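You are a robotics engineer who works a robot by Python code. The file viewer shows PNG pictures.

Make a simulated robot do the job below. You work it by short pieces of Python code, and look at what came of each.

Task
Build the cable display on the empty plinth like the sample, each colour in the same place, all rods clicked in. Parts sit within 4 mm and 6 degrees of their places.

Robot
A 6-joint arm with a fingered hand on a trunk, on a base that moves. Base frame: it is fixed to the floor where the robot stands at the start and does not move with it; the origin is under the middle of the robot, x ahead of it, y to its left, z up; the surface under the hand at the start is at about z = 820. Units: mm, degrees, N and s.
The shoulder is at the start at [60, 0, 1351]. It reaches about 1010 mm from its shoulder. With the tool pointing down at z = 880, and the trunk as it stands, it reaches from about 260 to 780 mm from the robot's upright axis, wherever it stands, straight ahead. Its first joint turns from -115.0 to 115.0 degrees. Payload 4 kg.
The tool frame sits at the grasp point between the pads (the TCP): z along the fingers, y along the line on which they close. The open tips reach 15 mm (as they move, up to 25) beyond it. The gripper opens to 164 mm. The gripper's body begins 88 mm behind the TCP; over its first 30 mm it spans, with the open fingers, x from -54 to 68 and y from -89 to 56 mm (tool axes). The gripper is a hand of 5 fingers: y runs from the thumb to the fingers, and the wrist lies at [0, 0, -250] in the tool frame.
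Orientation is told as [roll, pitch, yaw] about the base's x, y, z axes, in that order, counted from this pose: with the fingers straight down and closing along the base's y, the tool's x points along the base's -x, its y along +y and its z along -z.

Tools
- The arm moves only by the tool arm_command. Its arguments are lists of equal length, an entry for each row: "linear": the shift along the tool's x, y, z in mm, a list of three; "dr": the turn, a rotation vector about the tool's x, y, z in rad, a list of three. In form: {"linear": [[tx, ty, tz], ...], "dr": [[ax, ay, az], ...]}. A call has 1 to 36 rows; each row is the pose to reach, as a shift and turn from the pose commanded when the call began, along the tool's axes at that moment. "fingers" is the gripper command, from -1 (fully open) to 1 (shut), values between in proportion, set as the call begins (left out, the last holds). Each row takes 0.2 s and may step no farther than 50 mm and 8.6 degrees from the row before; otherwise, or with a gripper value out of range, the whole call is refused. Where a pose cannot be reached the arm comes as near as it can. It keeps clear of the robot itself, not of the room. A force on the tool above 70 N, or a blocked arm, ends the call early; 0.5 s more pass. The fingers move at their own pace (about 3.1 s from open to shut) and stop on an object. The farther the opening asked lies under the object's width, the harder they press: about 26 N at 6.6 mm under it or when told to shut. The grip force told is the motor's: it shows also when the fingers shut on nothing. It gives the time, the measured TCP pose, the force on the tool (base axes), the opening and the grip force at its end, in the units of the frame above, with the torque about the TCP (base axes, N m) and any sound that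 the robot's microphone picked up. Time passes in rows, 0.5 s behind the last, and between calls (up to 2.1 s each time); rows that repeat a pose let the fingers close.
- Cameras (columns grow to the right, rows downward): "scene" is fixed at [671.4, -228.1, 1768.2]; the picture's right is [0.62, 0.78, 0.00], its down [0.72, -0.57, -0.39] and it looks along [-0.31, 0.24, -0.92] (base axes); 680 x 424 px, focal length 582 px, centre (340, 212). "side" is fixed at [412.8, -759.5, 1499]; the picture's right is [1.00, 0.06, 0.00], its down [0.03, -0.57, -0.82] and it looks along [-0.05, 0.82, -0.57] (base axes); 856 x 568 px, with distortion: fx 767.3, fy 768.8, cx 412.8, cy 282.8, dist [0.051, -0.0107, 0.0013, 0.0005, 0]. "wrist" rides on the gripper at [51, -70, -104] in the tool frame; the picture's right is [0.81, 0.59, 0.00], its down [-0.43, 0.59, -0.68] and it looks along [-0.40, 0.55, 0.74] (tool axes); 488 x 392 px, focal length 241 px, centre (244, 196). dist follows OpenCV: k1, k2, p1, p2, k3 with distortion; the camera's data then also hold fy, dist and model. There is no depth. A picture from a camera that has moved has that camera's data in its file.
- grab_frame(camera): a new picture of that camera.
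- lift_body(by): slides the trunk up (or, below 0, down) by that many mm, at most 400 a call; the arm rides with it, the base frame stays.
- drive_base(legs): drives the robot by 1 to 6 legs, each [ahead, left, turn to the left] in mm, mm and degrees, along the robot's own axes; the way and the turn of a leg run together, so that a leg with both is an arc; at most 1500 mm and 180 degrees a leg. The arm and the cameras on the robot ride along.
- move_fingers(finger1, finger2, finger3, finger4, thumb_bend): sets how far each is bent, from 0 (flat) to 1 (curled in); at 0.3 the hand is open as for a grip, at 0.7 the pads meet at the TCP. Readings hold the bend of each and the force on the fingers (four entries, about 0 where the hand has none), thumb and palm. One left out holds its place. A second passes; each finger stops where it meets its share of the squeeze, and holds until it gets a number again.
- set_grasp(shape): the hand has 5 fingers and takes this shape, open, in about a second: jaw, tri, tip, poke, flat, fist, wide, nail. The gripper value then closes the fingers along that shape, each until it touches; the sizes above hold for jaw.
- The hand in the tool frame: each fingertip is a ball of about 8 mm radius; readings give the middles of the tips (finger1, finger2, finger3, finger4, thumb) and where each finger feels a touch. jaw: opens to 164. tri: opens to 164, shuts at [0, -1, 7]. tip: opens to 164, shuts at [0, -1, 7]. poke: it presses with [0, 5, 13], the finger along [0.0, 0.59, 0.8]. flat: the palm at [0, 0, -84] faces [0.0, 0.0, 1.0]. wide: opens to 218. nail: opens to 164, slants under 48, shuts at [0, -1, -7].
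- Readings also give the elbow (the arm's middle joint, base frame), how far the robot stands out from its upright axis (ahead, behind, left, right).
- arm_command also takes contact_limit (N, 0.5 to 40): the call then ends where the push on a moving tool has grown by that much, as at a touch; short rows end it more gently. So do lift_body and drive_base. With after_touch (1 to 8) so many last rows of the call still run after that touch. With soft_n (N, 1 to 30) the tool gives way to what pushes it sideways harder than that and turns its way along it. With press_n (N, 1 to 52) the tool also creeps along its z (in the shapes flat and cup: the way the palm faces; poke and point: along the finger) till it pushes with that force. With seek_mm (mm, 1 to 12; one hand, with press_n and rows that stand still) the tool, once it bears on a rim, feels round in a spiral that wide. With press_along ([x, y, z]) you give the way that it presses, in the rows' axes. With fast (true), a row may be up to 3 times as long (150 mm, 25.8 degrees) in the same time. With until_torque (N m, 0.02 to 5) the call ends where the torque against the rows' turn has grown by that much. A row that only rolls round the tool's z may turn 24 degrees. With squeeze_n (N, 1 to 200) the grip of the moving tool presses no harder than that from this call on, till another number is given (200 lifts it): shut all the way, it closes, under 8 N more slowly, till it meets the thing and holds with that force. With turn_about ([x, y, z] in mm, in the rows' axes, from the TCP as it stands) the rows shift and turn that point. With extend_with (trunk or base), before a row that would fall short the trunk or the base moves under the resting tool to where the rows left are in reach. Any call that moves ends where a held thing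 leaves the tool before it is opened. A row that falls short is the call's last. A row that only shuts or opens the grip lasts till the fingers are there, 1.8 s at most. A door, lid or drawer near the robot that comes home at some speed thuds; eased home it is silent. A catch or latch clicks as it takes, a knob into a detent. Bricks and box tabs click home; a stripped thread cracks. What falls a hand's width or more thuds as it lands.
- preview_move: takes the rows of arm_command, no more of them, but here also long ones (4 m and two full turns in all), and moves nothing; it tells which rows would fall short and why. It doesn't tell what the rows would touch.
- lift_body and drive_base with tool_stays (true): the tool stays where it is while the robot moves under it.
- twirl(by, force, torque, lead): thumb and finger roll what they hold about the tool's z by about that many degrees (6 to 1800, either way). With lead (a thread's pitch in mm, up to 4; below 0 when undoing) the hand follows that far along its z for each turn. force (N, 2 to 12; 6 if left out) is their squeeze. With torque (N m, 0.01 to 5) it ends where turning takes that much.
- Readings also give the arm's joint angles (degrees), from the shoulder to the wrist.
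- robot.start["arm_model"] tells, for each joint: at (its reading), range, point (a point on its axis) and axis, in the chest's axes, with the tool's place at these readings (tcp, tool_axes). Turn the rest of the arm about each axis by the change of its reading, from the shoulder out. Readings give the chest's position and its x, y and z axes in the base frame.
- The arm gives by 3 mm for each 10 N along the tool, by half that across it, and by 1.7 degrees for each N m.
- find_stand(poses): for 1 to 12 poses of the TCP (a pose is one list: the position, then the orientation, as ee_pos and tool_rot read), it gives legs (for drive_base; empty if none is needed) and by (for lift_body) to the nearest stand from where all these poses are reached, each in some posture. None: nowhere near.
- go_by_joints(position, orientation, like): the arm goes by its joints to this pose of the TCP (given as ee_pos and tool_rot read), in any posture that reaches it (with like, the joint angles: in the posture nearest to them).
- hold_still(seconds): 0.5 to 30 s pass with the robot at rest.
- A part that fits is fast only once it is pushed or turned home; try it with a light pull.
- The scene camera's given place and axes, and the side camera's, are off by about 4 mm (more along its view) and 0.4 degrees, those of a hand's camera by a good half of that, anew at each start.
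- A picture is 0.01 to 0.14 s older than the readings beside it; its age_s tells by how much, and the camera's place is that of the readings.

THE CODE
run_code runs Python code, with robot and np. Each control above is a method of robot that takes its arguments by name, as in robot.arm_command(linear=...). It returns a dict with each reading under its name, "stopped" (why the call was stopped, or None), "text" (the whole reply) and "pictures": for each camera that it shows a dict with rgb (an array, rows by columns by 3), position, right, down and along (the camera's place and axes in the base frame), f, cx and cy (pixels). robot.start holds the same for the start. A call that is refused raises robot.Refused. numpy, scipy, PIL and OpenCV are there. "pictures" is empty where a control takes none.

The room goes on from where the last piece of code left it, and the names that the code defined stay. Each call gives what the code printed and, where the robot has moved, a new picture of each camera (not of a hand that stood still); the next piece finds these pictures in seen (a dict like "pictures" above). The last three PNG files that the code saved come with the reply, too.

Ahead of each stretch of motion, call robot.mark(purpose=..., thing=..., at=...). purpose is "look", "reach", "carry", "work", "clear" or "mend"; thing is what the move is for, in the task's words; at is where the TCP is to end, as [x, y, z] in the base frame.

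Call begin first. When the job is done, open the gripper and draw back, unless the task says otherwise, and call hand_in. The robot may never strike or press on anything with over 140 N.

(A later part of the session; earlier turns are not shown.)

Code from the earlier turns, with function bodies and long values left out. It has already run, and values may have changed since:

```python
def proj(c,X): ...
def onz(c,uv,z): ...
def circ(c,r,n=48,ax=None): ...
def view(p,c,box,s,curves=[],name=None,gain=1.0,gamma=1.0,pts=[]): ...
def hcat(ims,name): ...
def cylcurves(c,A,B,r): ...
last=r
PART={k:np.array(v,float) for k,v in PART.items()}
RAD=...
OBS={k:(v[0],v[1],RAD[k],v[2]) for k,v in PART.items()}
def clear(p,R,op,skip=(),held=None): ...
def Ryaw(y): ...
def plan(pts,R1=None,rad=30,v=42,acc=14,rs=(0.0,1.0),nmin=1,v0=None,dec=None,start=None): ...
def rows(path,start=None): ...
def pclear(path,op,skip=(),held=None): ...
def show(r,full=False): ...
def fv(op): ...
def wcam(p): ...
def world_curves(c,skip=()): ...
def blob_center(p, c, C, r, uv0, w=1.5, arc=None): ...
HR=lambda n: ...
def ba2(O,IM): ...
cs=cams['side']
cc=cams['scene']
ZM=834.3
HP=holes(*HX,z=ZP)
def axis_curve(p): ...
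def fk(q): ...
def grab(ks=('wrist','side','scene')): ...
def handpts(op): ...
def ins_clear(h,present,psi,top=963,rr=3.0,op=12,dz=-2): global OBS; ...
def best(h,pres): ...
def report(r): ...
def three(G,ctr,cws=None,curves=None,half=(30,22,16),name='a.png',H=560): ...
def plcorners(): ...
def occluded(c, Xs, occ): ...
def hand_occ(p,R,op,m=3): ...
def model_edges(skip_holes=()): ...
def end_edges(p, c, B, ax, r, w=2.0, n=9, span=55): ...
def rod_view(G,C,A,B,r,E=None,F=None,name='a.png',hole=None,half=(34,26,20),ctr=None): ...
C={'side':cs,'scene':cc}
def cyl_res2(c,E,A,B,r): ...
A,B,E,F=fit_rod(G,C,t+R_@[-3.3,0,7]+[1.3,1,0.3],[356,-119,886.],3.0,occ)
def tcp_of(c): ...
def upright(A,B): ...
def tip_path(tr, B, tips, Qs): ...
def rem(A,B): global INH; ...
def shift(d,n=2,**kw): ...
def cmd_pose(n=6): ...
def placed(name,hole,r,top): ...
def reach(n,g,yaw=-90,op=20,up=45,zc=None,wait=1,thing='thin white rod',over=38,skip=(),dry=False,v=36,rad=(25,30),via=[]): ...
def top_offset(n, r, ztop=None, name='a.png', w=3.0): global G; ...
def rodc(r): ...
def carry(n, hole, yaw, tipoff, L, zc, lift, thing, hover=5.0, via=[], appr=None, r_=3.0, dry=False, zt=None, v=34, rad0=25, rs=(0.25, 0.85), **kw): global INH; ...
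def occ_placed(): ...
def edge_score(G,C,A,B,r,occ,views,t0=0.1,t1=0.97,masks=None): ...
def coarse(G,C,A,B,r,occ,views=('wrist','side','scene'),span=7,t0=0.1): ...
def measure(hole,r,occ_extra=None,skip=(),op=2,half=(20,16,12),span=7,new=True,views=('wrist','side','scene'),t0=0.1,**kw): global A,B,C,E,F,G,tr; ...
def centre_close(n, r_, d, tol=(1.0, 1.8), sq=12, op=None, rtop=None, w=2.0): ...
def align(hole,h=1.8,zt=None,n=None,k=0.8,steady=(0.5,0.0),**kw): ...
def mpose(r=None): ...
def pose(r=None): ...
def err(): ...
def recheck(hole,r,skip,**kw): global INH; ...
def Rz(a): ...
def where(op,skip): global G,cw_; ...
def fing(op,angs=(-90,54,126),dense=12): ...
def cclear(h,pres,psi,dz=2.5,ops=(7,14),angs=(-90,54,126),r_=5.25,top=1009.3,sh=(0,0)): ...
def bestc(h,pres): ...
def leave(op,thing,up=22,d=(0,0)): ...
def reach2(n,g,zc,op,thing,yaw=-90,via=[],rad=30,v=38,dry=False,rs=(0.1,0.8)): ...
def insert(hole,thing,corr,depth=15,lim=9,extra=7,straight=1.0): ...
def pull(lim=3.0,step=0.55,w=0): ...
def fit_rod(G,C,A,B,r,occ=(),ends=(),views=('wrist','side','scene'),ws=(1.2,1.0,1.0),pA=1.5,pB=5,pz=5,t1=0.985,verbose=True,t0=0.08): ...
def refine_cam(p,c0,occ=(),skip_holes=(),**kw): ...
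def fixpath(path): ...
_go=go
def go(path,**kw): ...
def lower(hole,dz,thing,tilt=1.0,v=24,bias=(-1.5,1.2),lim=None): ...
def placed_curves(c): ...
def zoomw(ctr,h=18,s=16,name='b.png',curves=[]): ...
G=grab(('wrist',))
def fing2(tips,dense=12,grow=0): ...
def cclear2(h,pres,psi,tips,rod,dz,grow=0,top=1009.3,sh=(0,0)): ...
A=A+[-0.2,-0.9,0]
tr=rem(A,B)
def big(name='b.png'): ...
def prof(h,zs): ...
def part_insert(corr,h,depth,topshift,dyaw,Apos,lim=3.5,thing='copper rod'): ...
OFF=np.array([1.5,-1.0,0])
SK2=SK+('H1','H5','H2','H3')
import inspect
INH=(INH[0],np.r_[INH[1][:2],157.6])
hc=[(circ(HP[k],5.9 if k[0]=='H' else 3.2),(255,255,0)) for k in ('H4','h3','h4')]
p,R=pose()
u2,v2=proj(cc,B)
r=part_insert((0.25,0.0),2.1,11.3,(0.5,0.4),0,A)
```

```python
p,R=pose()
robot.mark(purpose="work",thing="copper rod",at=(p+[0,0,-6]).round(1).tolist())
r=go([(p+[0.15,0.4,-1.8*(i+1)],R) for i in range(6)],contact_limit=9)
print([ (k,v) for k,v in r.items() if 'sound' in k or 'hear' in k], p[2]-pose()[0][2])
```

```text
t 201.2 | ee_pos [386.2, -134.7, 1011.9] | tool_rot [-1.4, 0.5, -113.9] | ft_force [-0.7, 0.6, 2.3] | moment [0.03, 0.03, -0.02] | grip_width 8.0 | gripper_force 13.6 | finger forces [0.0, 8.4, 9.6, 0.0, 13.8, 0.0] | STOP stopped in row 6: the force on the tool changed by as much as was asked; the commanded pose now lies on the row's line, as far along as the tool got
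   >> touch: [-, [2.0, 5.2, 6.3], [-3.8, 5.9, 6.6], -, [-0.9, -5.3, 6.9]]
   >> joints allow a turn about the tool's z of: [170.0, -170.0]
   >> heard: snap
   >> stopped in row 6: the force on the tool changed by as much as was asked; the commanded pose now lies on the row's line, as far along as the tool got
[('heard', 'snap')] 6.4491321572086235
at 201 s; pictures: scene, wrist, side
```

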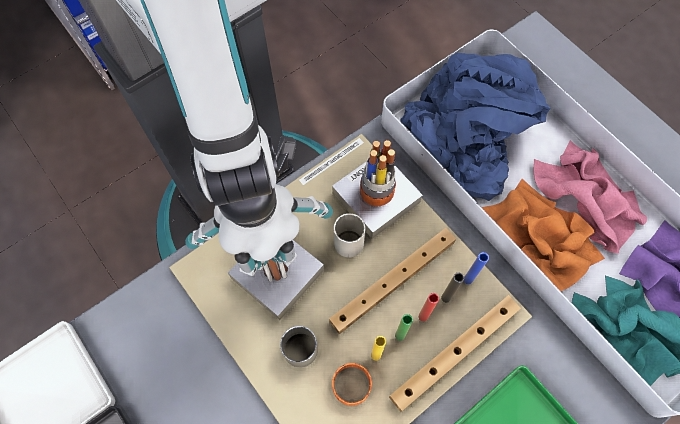

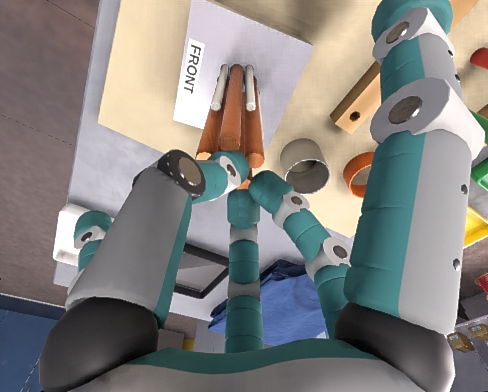

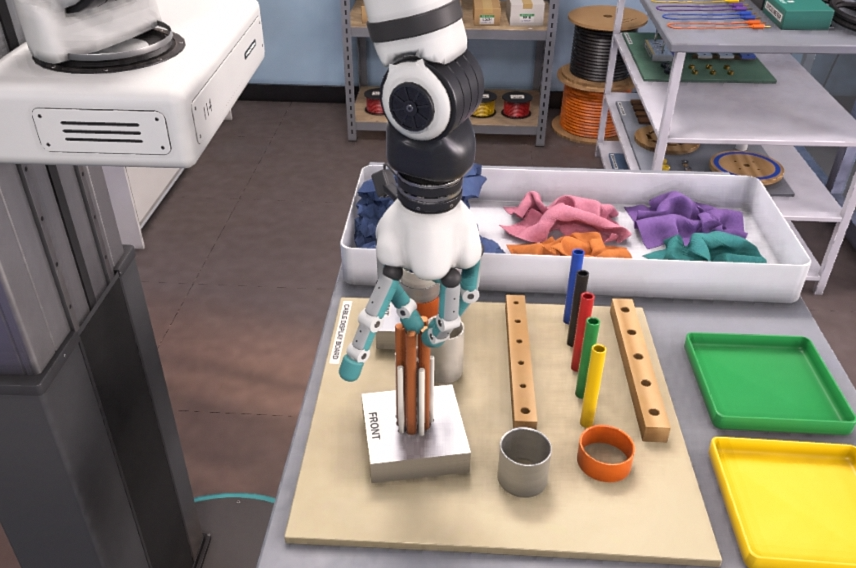

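```python
r=pull(w=0.6)
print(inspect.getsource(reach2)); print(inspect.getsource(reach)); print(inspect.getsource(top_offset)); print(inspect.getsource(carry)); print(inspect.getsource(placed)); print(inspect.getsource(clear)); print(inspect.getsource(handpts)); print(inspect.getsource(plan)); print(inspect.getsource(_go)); print(PART,RAD); print(OBS)
```

```text
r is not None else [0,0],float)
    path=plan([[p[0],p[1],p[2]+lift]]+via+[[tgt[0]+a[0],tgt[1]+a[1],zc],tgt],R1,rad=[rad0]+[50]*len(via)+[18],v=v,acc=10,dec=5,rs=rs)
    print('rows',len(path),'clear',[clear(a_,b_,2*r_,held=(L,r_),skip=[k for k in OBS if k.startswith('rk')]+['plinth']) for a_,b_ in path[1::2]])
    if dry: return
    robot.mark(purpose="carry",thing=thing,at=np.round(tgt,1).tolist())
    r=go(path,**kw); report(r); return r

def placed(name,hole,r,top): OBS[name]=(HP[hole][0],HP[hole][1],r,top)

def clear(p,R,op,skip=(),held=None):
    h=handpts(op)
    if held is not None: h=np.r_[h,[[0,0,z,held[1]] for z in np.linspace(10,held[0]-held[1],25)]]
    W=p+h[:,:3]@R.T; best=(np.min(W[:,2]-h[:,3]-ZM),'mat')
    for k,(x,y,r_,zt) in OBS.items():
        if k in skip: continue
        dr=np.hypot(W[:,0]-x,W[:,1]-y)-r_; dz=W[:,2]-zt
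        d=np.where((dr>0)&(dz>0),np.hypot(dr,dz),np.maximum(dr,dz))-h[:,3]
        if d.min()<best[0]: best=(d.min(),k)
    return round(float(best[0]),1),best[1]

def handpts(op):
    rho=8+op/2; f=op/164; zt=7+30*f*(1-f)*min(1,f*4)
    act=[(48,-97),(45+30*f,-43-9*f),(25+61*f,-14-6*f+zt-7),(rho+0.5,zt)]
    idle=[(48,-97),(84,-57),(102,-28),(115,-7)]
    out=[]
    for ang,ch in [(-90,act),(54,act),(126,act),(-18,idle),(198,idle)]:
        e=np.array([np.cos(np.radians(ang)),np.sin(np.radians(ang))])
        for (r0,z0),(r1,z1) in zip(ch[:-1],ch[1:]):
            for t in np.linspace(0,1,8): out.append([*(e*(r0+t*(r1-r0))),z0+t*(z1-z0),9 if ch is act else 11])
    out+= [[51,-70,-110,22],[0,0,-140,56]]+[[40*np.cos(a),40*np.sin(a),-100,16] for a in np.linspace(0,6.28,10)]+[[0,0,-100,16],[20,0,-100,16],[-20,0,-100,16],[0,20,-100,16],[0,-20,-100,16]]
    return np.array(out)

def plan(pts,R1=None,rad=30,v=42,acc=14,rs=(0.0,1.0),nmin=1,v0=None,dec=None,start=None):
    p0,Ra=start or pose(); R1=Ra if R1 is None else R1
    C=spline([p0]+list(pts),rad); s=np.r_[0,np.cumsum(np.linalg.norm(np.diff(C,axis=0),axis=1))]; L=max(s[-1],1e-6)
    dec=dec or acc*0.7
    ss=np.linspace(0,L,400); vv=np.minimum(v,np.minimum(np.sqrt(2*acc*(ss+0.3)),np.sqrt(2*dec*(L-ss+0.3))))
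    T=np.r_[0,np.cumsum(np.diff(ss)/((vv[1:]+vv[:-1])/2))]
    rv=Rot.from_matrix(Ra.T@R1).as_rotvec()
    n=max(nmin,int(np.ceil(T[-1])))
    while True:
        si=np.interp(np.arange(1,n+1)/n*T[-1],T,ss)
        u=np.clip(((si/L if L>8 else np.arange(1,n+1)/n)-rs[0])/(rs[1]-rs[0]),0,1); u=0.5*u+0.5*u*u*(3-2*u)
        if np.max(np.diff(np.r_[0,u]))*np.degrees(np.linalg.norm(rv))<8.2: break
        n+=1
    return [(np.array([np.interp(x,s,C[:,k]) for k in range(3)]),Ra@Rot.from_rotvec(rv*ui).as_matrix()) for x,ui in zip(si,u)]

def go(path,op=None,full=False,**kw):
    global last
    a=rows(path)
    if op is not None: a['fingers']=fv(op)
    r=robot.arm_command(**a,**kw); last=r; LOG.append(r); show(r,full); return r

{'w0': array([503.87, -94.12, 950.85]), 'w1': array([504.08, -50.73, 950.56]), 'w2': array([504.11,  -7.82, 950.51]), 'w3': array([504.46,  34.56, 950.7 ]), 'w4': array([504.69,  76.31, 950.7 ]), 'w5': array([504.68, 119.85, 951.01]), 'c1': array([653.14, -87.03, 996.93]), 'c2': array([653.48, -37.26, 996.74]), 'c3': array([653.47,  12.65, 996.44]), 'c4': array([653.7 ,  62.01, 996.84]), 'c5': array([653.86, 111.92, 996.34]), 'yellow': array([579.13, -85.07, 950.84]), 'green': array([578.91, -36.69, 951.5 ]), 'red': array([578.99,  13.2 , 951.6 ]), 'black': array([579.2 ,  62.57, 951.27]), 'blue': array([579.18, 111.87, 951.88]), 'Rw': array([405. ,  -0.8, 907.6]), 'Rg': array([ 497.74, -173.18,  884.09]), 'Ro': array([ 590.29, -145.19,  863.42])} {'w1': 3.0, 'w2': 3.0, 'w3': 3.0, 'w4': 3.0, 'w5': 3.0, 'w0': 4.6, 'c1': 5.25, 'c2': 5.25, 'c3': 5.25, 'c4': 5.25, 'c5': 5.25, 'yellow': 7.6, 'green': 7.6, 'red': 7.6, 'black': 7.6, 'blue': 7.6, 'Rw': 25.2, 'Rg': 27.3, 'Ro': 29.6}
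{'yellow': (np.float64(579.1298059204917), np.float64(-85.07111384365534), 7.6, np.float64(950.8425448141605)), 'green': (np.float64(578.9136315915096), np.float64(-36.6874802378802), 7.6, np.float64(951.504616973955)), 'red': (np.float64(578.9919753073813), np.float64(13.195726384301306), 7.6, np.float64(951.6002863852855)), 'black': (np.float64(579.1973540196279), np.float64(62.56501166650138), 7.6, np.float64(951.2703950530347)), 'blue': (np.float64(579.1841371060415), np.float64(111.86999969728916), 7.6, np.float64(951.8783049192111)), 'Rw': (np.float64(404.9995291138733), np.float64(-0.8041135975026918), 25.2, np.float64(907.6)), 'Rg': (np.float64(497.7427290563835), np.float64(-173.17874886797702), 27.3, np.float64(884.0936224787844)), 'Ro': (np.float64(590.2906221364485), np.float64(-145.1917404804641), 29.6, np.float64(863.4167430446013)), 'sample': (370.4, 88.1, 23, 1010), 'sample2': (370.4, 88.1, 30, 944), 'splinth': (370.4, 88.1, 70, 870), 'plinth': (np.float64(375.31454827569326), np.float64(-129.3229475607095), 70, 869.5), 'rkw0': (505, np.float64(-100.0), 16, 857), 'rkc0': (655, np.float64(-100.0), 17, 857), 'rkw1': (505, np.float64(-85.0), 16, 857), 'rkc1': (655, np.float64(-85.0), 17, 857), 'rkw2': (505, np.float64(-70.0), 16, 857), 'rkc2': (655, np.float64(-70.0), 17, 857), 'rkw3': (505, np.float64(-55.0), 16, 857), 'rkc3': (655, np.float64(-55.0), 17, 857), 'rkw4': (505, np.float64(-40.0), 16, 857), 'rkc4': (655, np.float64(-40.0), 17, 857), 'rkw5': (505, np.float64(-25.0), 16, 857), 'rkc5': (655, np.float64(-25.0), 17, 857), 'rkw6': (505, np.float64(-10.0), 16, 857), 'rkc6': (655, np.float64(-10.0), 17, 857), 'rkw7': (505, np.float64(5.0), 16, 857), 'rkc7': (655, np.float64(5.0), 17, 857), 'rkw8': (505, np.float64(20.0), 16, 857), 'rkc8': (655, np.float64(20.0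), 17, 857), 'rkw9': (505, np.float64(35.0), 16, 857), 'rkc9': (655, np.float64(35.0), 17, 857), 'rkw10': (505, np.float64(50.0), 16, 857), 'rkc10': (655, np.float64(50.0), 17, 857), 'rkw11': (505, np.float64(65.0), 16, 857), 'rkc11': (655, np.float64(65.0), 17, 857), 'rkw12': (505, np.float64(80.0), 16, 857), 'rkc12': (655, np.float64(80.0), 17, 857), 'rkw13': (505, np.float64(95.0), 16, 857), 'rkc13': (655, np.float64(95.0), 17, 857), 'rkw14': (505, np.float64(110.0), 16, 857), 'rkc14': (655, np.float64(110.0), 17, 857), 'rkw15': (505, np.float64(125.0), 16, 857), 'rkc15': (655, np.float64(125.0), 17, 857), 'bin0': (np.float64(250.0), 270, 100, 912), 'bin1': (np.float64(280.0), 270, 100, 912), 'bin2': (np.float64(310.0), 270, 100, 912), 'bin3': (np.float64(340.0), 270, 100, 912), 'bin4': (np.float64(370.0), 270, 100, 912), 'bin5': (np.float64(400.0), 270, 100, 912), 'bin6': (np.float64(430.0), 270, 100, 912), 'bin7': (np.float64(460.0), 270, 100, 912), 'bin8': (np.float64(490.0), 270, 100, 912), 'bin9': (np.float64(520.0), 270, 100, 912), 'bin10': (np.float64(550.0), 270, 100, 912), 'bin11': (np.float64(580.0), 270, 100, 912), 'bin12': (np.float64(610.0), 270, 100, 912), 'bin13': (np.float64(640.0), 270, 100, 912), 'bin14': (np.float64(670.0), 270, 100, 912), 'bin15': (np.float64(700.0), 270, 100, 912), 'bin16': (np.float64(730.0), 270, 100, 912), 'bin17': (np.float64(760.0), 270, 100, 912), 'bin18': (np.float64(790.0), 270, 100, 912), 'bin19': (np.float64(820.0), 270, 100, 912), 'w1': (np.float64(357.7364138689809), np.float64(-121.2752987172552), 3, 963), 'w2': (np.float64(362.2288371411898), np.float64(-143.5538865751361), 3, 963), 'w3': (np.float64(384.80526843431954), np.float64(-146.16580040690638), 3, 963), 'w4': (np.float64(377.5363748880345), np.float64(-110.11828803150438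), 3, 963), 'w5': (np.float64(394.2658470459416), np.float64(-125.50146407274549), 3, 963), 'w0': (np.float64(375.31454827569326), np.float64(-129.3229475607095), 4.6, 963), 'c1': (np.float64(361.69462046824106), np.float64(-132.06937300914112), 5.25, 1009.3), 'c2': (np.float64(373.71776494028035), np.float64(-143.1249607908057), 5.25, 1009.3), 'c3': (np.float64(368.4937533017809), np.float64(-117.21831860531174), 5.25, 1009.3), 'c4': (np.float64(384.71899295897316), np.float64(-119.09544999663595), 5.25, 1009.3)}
at 204 s; pictures: scene, wrist, side
```

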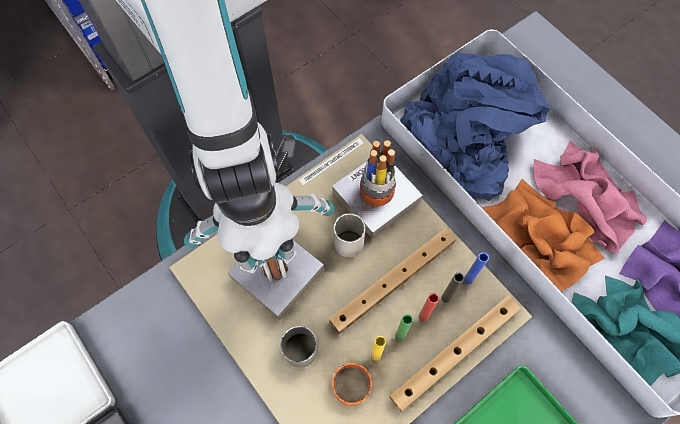

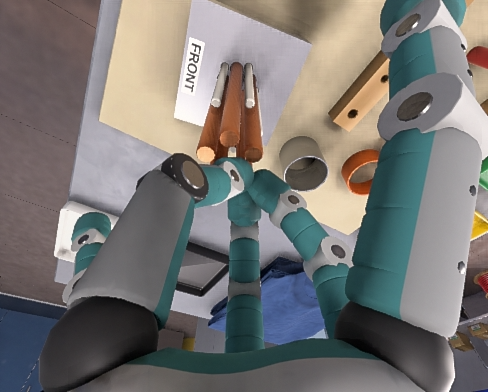

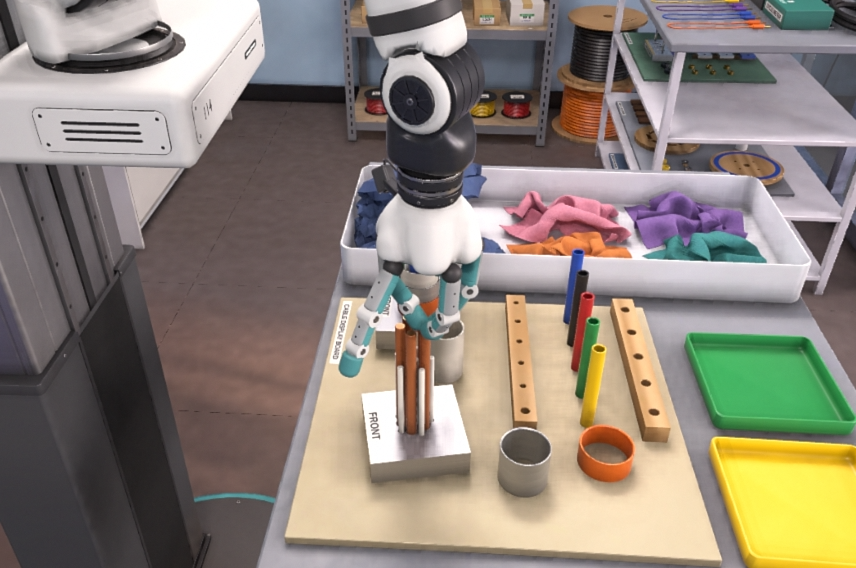

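```python
print(last['text'])
print(pose())
```

```text
t: 203.8
ee_pos: [388.2, -134.9, 1017.0]
tool_rot: [-1.3, 0.5, -113.9]
ft_force: [1.9, 0.0, 3.3]
moment: [0.03, -0.02, 0.0]
grip_width: 6.5
gripper_force: 5.1
shape: tri
bend: [0.24, 0.71, 0.71, 0.2, 0.68]
finger forces: [0.0, 0.0, 0.0, 0.0, 0.1, 0.1]
fingertips: [[92.9, -29.8, 2.9], [5.5, 5.9, 4.4], [-5.7, 5.3, 3.9], [-96.7, -31.1, 0.9], [-0.6, -5.9, 4.4]]
joint angles: [23.0, 28.4, 0.0, 134.4, 1.8, 18.4, -0.8]
elbow: [245.7, -78.8, 1642.6]
joints allow a turn about the tool's z of: [170.0, -170.0]
trunk travel left (down, up): [-879.0, 111.0]
robot x, y, heading: [-1.6, -0.3, -0.3]
stands out: [449.0, 310.0, 308.0, 308.0]
chest position: [2.1, -0.5, 1350.7]
chest axes: [[1.0, 0.0, -0.0011], [0.0, 1.0, -0.0004], [0.0011, 0.0004, 1.0]]
stopped in row 11: the force on the tool changed by as much as was asked; the commanded pose now lies on the row's line, as far along as the tool got
(array([ 386.77, -135.73, 1014.77]), array([[ 0.41,  0.91, -0.02],
       [ 0.91, -0.4 ,  0.02],
       [ 0.01, -0.02, -1.  ]]))
at 204 s; pictures: scene, wrist, side
```

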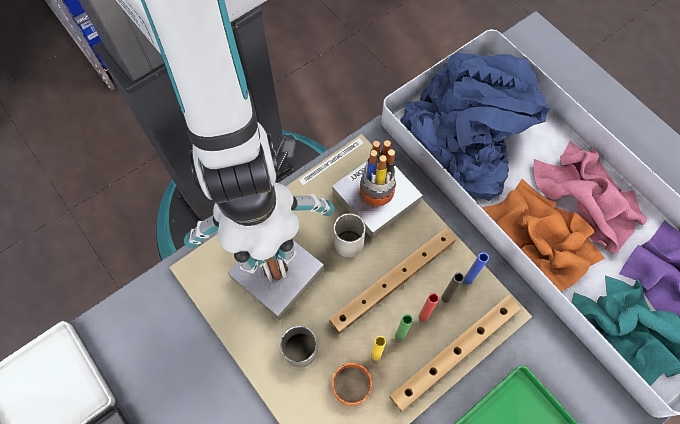

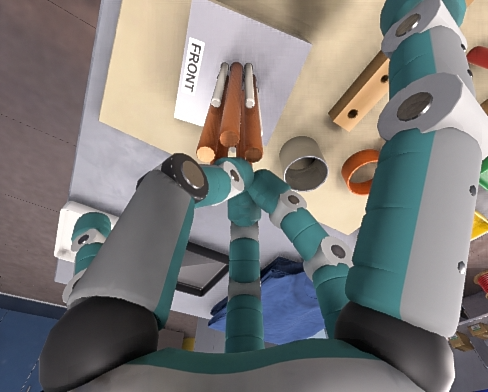

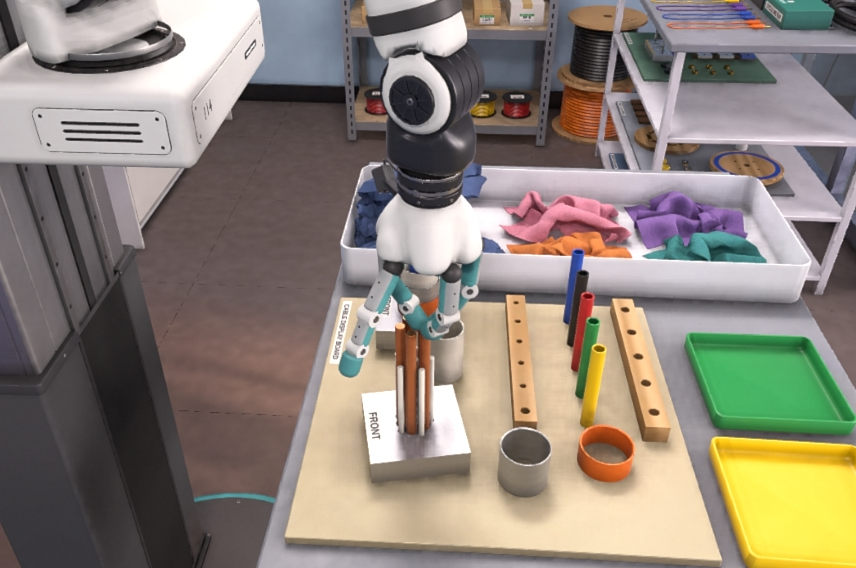

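```python
def handpts(op,idle_both=True):
    rho=8+op/2; f=op/164; zt=7+30*f*(1-f)*min(1,f*4)
    act=[(48,-97),(45+30*f,-43-9*f),(25+61*f,-14-6*f+zt-7),(rho+0.5,zt)]
    idle=[(48,-97),(84,-57),(102,-28),(117,-9)]; idle2=[(48,-97),(78,-52),(89,-20),(93,5)]
    out=[]
    for ang,ch in [(-90,act),(54,act),(126,act),(-18,idle),(198,idle)]+([(-18,idle2),(198,idle2)] if idle_both else []):
        e=np.array([np.cos(np.radians(ang)),np.sin(np.radians(ang))])
        for (r0,z0),(r1,z1) in zip(ch[:-1],ch[1:]):
            for t in np.linspace(0,1,8): out.append([*(e*(r0+t*(r1-r0))),z0+t*(z1-z0),9 if ch is act else 11])
    out+= [[51,-70,-110,22],[0,0,-140,56]]+[[40*np.cos(a),40*np.sin(a),-100,16] for a in np.linspace(0,6.28,10)]+[[0,0,-100,16],[20,0,-100,16],[-20,0,-100,16],[0,20,-100,16],[0,-20,-100,16]]
    return np.array(out)
placed('c5','H4',5.25,1009.3)
p,R=pose()
robot.mark(purpose="clear",thing="copper rod",at=(p+[4,1,22]).round(1).tolist())
r=go([(p+[0,0,3],R),(p+[0.5,0,11],R),(p+[4,1,22],R)],op=9)
print(OFF)
G=grab()
for n in ('yellow','green','red','black','blue'):
    o=[]
    for k,c in (('side',cs),('scene',cc)):
        uv,rr=blob_center(G[k],c,PART[n],7.6,proj(c,PART[n]),w=2.0); o.append(onz(c,uv,PART[n][2])[:2])
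    print(n,PART[n],o)
ims=[]
for k,c,h in (('side',cs,(45,75)),('scene',cc,(75,65))):
    u,v=proj(c,[579,13,900]); cu=sum([cylcurves(c,PART[n],np.r_[PART[n][:2],ZM],7.6) for n in ('yellow','green','red','black','blue')],[])
    ims.append(view(G[k],c,(u-h[0],v-h[1]-25*(k=='side'),u+h[0],v+h[1]+25*(k=='side')),4.5,cu))
hcat(ims,'b.png')
```

```text
t 204.9 | ee_pos [389.2, -135.8, 1036.0] | tool_rot [-1.4, 0.5, -113.9] | ft_force [0.3, 0.1, 0.7] | moment [-0.01, 0.0, 0.01] | grip_width 8.9 | gripper_force 0.0 | finger forces [0.1, 0.0, 0.1, 0.0, 0.0, 0.0]  
   >> joints allow a turn about the tool's z of: [170.0, -170.0]
[ 1.5 -1.   0. ]
yellow [579.13 -85.07 950.84] [array([578.14, -85.27]), array([578.85, -86.77])]
green [578.91 -36.69 951.5 ] [array([579.23, -37.24]), array([579.24, -37.29])]
red [578.99  13.2  951.6 ] [array([577.96,  13.09]), array([579.21,  12.71])]
black [579.2   62.57 951.27] [array([580.79,  62.94]), array([579.4 ,  62.31])]
blue [579.18 111.87 951.88] [array([579.82, 111.54]), array([579.79, 111.74])]
at 205 s; pictures: scene, wrist, side, b.png
```

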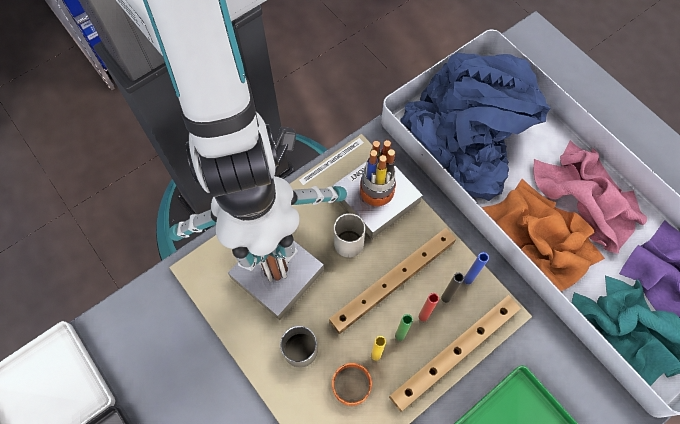

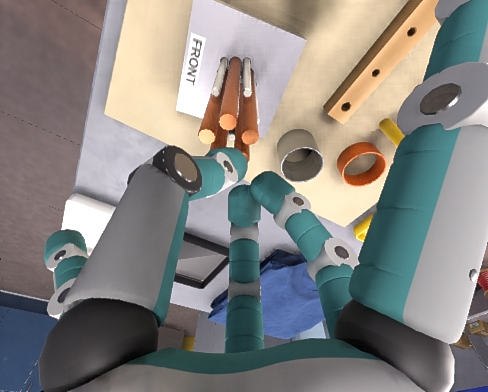

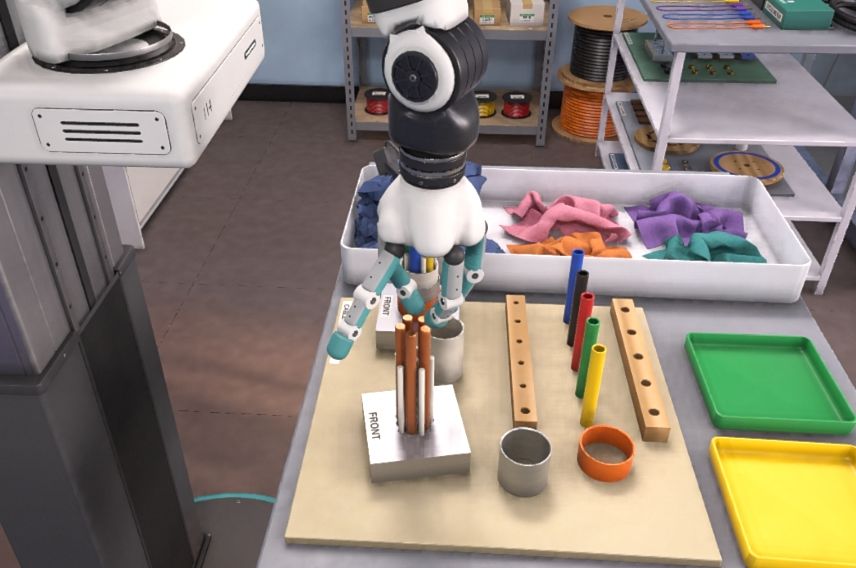

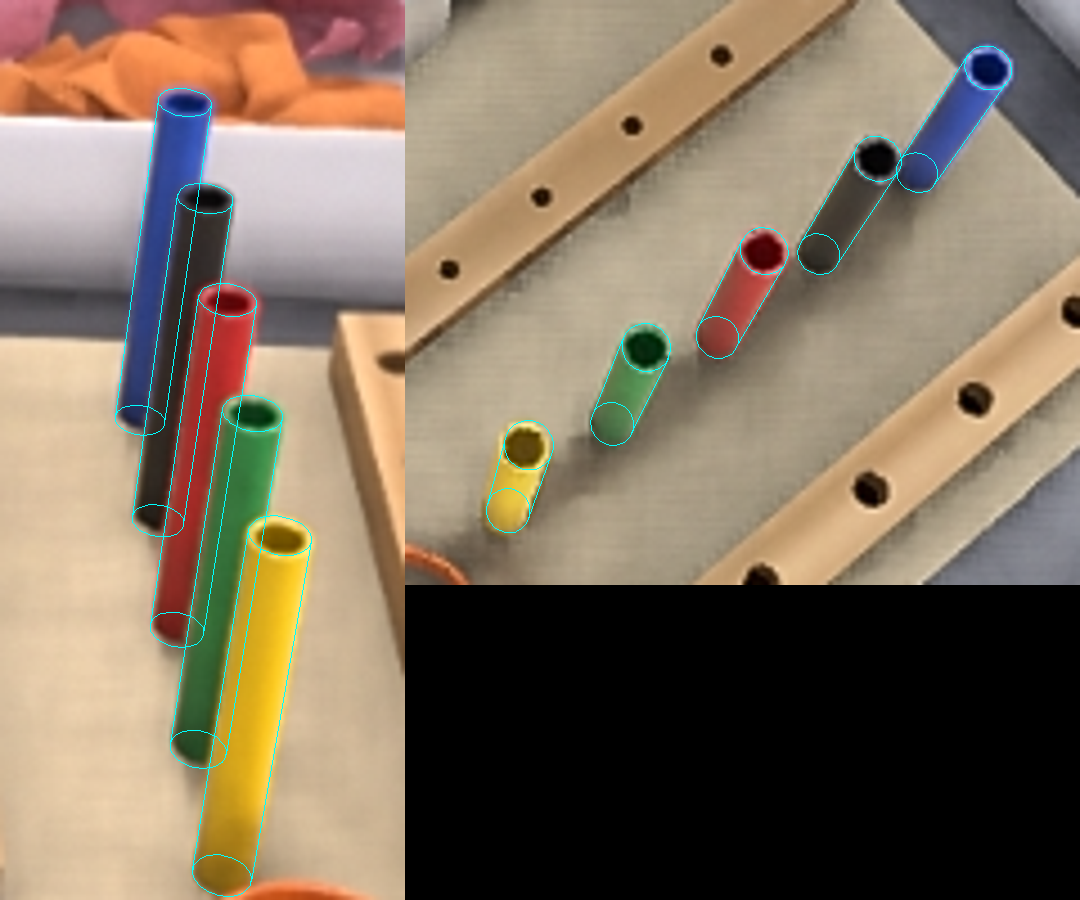

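```python
PART['yellow'][1]=-85.8; PART['yellow'][2]=951.4
g=np.array([579.1,-85.8,951.3])
p,R=pose()
path=plan([[p[0]+50,p[1]+12,p[2]+2],[g[0],g[1],1005],g],Ryaw(-90),rad=[40,40],v=38,acc=13,dec=5,rs=(0.05,0.75))
print(len(path),[clear(a,b,30,skip=('yellow',)) for a,b in path])
robot.mark(purpose="reach",thing="yellow sleeve",at=g.round(1).tolist())
r=go(path,op=30); err()
o=top_offset('yellow',7.6)
```

```text
12 [(9.8, 'c4'), (10.4, 'c4'), (29.1, 'c4'), (55.8, 'c4'), (80.0, 'green'), (60.1, 'green'), (46.0, 'green'), (33.5, 'red'), (19.0, 'red'), (12.8, 'red'), (11.9, 'red'), (11.9, 'red')]
end error [ 0.35 -0.23  0.41]
t 207.7 | ee_pos [579.3, -86.5, 951.7] | tool_rot [0.0, 0.2, -90.1] | ft_force [0.5, -0.7, -1.4] | moment [-0.01, -0.02, -0.03] | grip_width 31.0 | gripper_force 0.0 | finger forces [0.1, 0.0, 0.1, 0.0, 0.0, 0.1]  
   >> joints allow a turn about the tool's z of: [180.0, -160.0]
cmd [579.13 -85.99 950.75] meas-cmd [ 0.17 -0.51  0.95]
top at [579.4  -86.41 951.4 ] r 6.93 tcp [578.9  -86.   952.36] offset (base) [ 0.49 -0.41 -0.96]
at 208 s; pictures: scene, wrist, side, a.png
```

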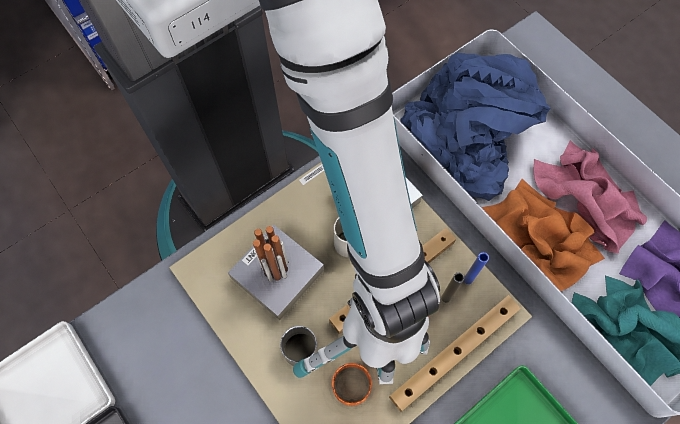

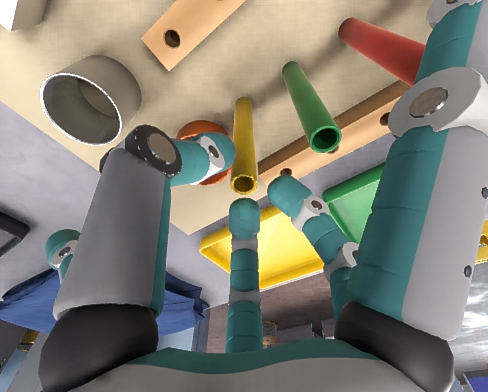

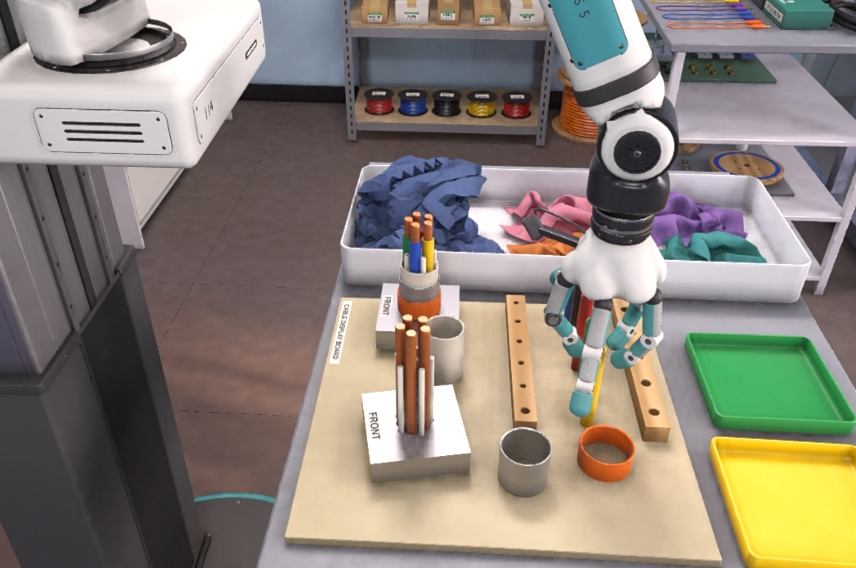

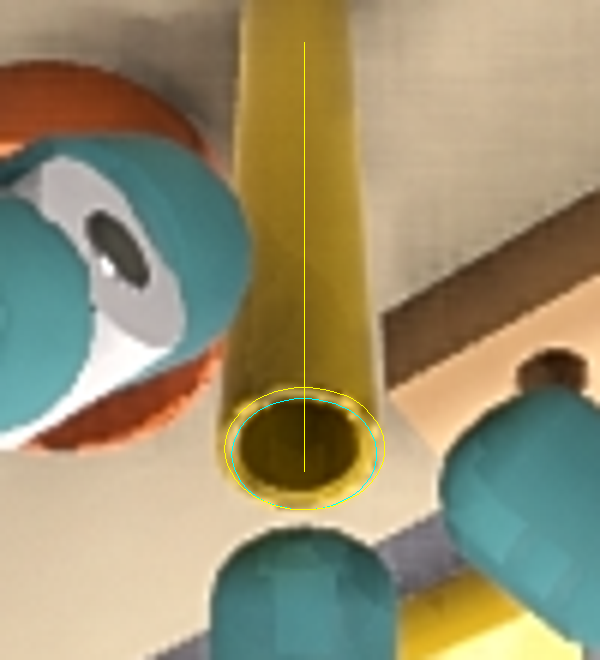

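```python
GS=grab(('side','scene'))
TOP={}
for h in ('H1','H2','H3','H4','H5'):
    X=np.r_[HP[h][:2],1009.0]; uvs=[]
    for k,c in (('side',cs),('scene',cc)):
        uv,rr=blob_center(GS[k],c,X,4.6,proj(c,X),w=1.5); uvs.append(uv); print(h,k,onz(c,uv,1009.0)[:2]-X[:2],round(rr,2),end=' | ')
    print()
ims=[]
for k,c,h in (('side',cs,26),('scene',cc,20)):
    u,v=proj(c,np.r_[HP['h0'][:2],1009]); cu=[circ(np.r_[HP[x][:2],1009.0],5.25) for x in ('H1','H2','H3','H4','H5')]
    ims.append(view(GS[k],c,(u-h,v-h,u+h,v+h),300/h,cu))
hcat(ims,'b.png')
```

```text
H1 side [-0.29  0.33] 5.33 | H1 scene [0.42 0.34] 5.17 | 
H2 side [-0.08  0.2 ] 5.09 | H2 scene [0.35 0.02] 5.09 | 
H3 side [-0.13  0.41] 5.21 | H3 scene [0.37 0.04] 5.26 | 
H4 side [-0.23  0.48] 5.11 | H4 scene [ 0.42 -0.08] 5.15 | 
H5 side [-0.2   0.49] 5.13 | H5 scene [ 0.34 -0.61] 5.36 |
at 208 s; pictures: b.png
```

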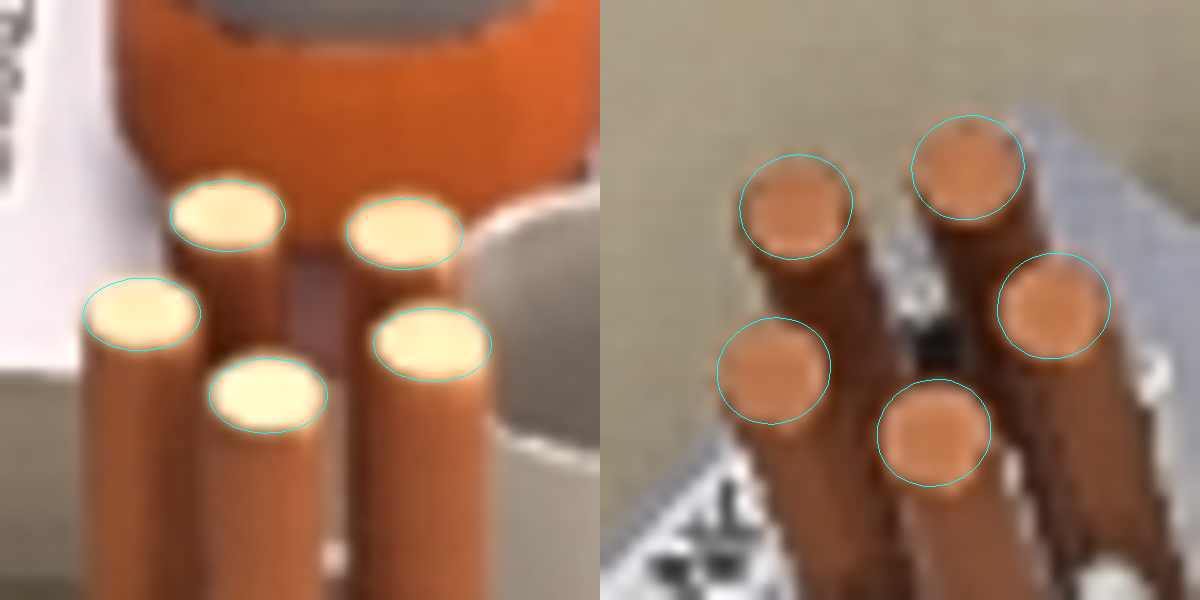

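```python
ZR=1009.2
def grip(thing,d=(0,0,0),sq=10,n=4):
    p,R=pose(); d=np.array(d,float)
    robot.mark(purpose="reach",thing=thing,at=(p+d).round(1).tolist())
    return go([(p+d,R)]*n,fingers=1,squeeze_n=sq)
r=grip("yellow sleeve",(0,-0.3,-0.8))
print(r['fingertips'])
o=top_offset('yellow',7.6)
```

```text
t 210.0 | ee_pos [578.9, -86.9, 951.4] | tool_rot [0.0, 0.2, -90.1] | ft_force [-0.2, -0.9, -0.1] | moment [0.0, 0.02, 0.0] | grip_width 12.3 | gripper_force 8.7 | finger forces [0.0, 5.2, 4.1, 0.0, 7.9, 0.0]  
   >> mean force: [-0.05, 0.3, -0.01]
   >> touch: [-, [4.4, 4.7, 5.9], [-4.9, 6.3, 5.3], -, [-0.1, -7.6, 6.5]]
   >> joints allow a turn about the tool's z of: [180.0, -160.0]
[[92.1, -30.3, 3.6], [7.0, 9.3, 5.6], [-7.9, 9.8, 6.2], [-100.0, -31.8, -0.2], [-0.4, -13.8, 6.2]]
top at [579.76 -87.17 951.4 ] r 6.66 tcp [579.47 -86.9  951.21] offset (base) [ 0.3  -0.27  0.19]
at 210 s; pictures: scene, wrist, side, a.png
```

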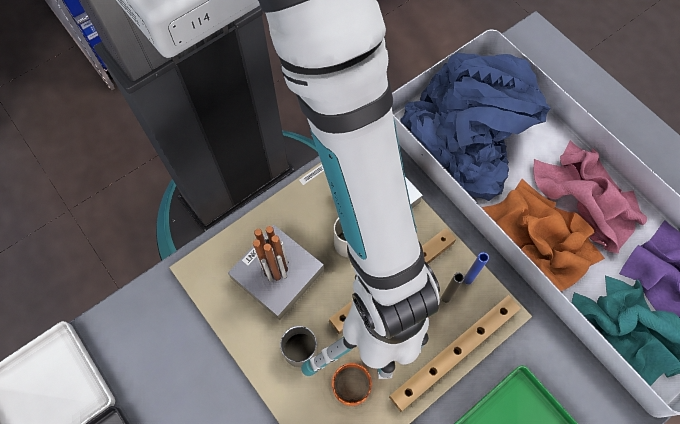

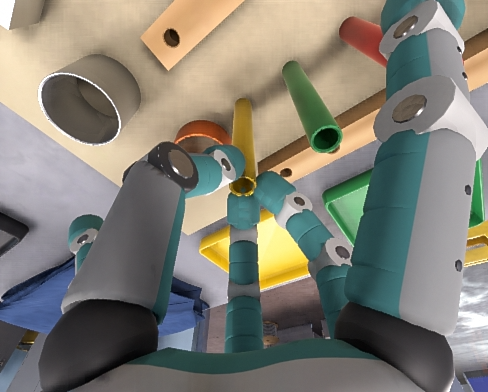

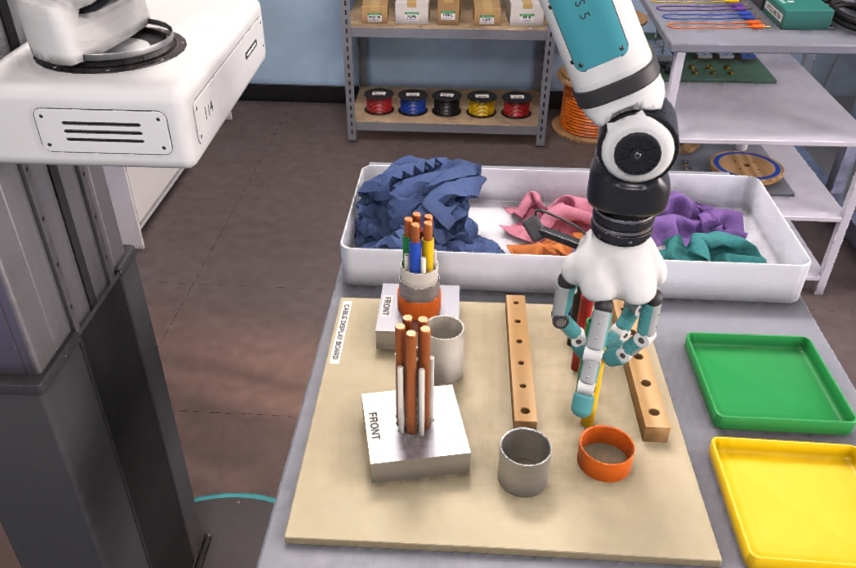

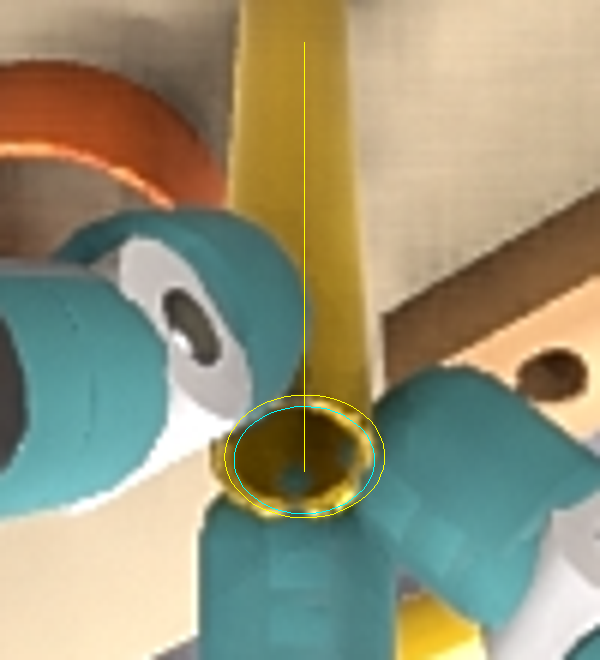

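```python
cs2=dict(cs); cs2['C']=cs['C']+[0.19,-0.13,0]
cc2=dict(cc); cc2['C']=cc['C']+[-0.46,0.08,0]
def scarry(n,hole,L,yaw=-100,hover=9.0,tipoff=(0,0),via=None,dry=False,off=(-1.3,0.3)):
    global INH
    p,R=pose(); R1=Ryaw(yaw); OBS.pop(n,None)
    tt=R.T@np.array([tipoff[0],tipoff[1],-L]); INH=(np.array([-0.3,-0.8,7.0]),tt)
    tgt=np.r_[HP[hole][:2],ZR+hover]-R1@tt+[off[0],off[1],0]
    d=(p-tgt)[:2]; d/=np.linalg.norm(d); zc=tgt[2]+16
    pts=[[p[0],p[1],p[2]+55]]+(via or [])+[[tgt[0]+62*d[0],tgt[1]+62*d[1],zc],[tgt[0],tgt[1],zc],tgt]
    path=plan(pts,R1,rad=[45]+[50]*len(via or [])+[40,14],v=34,acc=10,dec=5,rs=(0.2,0.85))
    print('rows',len(path),'clear',[clear(a_,b_,12,held=(L+7.6,7.6),skip=[k for k in OBS if k.startswith('rk')]+['plinth']) for a_,b_ in path])
    if dry: return
    robot.mark(purpose="carry",thing=n+" sleeve",at=np.round(tgt,1).tolist())
    r=go(path); report(r); err(); return r
r=scarry('yellow','H4',116.9)
```

```text
rows 14 clear [(-1.3, 'mat'), (15.9, 'mat'), (29.7, 'Ro'), (44.3, 'green'), (60.2, 'green'), (80.1, 'green'), (88.8, 'w5'), (68.7, 'c5'), (48.1, 'c5'), (30.9, 'c5'), (19.4, 'c5'), (13.8, 'c5'), (5.5, 'c5'), (1.3, 'c5')]
end error [-0.31  0.68  0.04]
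t 213.2 | ee_pos [385.7, -134.3, 1137.6] | tool_rot [0.0, -0.4, -100.2] | ft_force [0.8, -0.9, 0.4] | moment [0.01, -0.01, -0.03] | grip_width 11.7 | gripper_force 10.3 | finger forces [0.1, 5.9, 5.0, 0.1, 9.1, 0.0]  
   >> touch: [-, [3.9, 5.1, 6.7], [-3.8, 6.0, 6.6], -, [-0.3, -8.4, 6.4]]
   >> joints allow a turn about the tool's z of: [180.0, -160.0]
fk [ 385.23 -133.99 1138.02] [22.2, 7.8, 0.0, 136.9, -0.5, 35.1, -11.6] [None, [3.9, 5.1, 6.7], [-3.8, 6.0, 6.6], None, [-0.3, -8.4, 6.4]]
cmd [ 386.89 -134.6  1135.08] meas-cmd [-1.19  0.3   2.52]
at 213 s; pictures: scene, wrist, side
```

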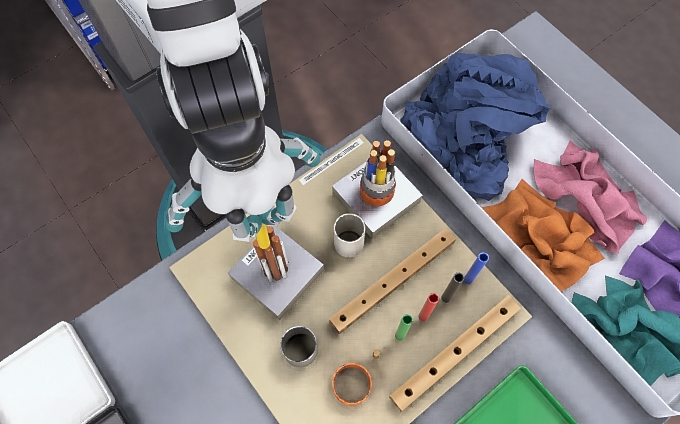

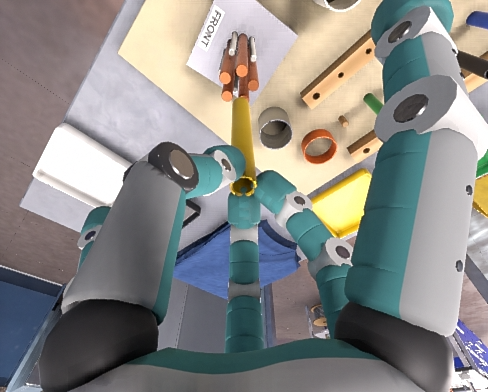

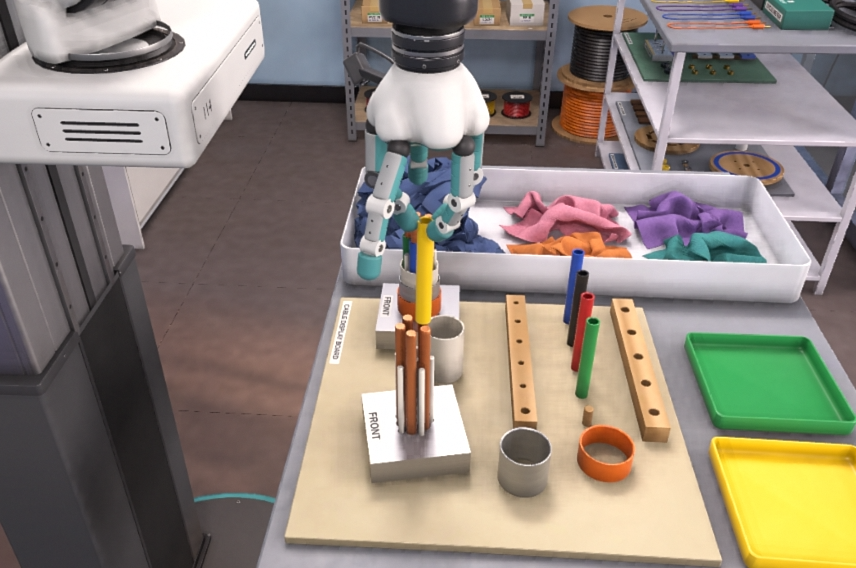

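```python
Hs5=('H1','H2','H3','H4','H5')
RS=7.6
def smeasure(hole,span=3,new=True,half=(22,18,14),ends=('side',),pB=3,pz=2,tops=None,ws=(1.2,1.0,0.9),t0=0.15,views=('wrist','side','scene')):
    global G,C,A,B,E,F,tr
    if new: G=grab()
    c0=wcam(G['wrist']); t,R_=tcp_of(c0)
    occ=hand_occ(t,R_,12,m=1); A=t+R_@INH[0]; B=t+R_@INH[1]
    cw=refine_cam(G['wrist'],c0,occ+occ_placed()+[(A,B,RS+4)],skip_holes=tuple(HP))
    # tie the wrist camera to the rod tops
    ds=[]
    for h in (tops or Hs5):
        X=np.r_[HP[h][:2],ZR]
        if occluded(cw,X+np.array([[0,0,0],[4,0,0],[-4,0,0],[0,4,0],[0,-4,0.]]),[(A,B,RS+1)]).any(): continue
        uv,rr=blob_center(G['wrist'],cw,X,5.2,proj(cw,X),w=1.3); ds.append(onz(cw,uv,ZR)-X); print(h,ds[-1][:2],round(rr,2),end=' ')
    print()
    if ds: cw=dict(cw); cw['C']=cw['C']-np.median(ds,0)
    C={'side':cs2,'scene':cc2,'wrist':cw}
    t,R_=tcp_of(cw); A=t+R_@INH[0]; B=t+R_@INH[1]
    if span: A,B=coarse(G,C,A,B,RS,occ,views=views,span=span,t0=t0); print('coarse',A,B)
    A,B,E,F=fit_rod(G,C,A,B,RS,occ,views=views,t0=t0,ends=ends,pB=pB,pz=pz,ws=ws); tr=rem(A,B)
    T=np.r_[HP[hole][:2],ZR]
    print('end-rod',B-T,'lean',np.degrees(np.arctan2((A-B)[:2],(A-B)[2])))
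    ims=[]
    for k,h in zip(('wrist','side','scene'),half):
        c=C[k]; u,v=np.round(proj(c,B))
        pts=[e[2] for e in E.get(k,[])]+([q for q in F[k][1]] if k in F else [])
        cu=cylcurves(c,A,B,RS)+[(circ(np.r_[HP[x][:2],ZR],5.25),(255,255,255) if x!=hole else (0,255,0)) for x in Hs5]
        ims.append(view(G[k],c,(u-h*0.75,v-h,u+h*0.75,v+h),560/(2*h),cu,pts=pts))
    hcat(ims,'a.png')
smeasure('H4')
```

```text
coarse cam [ 0.9  1.6 -1. ] cam fix [ 0.15 -0.16 -0.93  0.    0.02 -0.05] n 67 med 0.09
H1 [0.04 0.34] 5.12 H2 [0.08 0.35] 4.98 H3 [0.04 0.57] 4.96 H5 [-0.19  0.36] 5.06 
coarse [ 388.21 -134.36 1128.34] [ 385.22 -137.41 1018.45]
rod A [ 387.26 -134.02 1128.34] B [ 385.84 -137.17 1020.13] {'wrist': (43, 0.07), 'side': (45, 0.09), 'scene': (26, 0.11)}
in hand [-0.77 -0.87  7.  ] [ -3.55  -1.85 115.23] tcp [ 388.25 -133.37 1135.34] [   0.08   -0.3  -100.2 ]
end-rod [-2.11 -2.06 10.93] lean [0.75 1.67]
at 213 s; pictures: a.png
```

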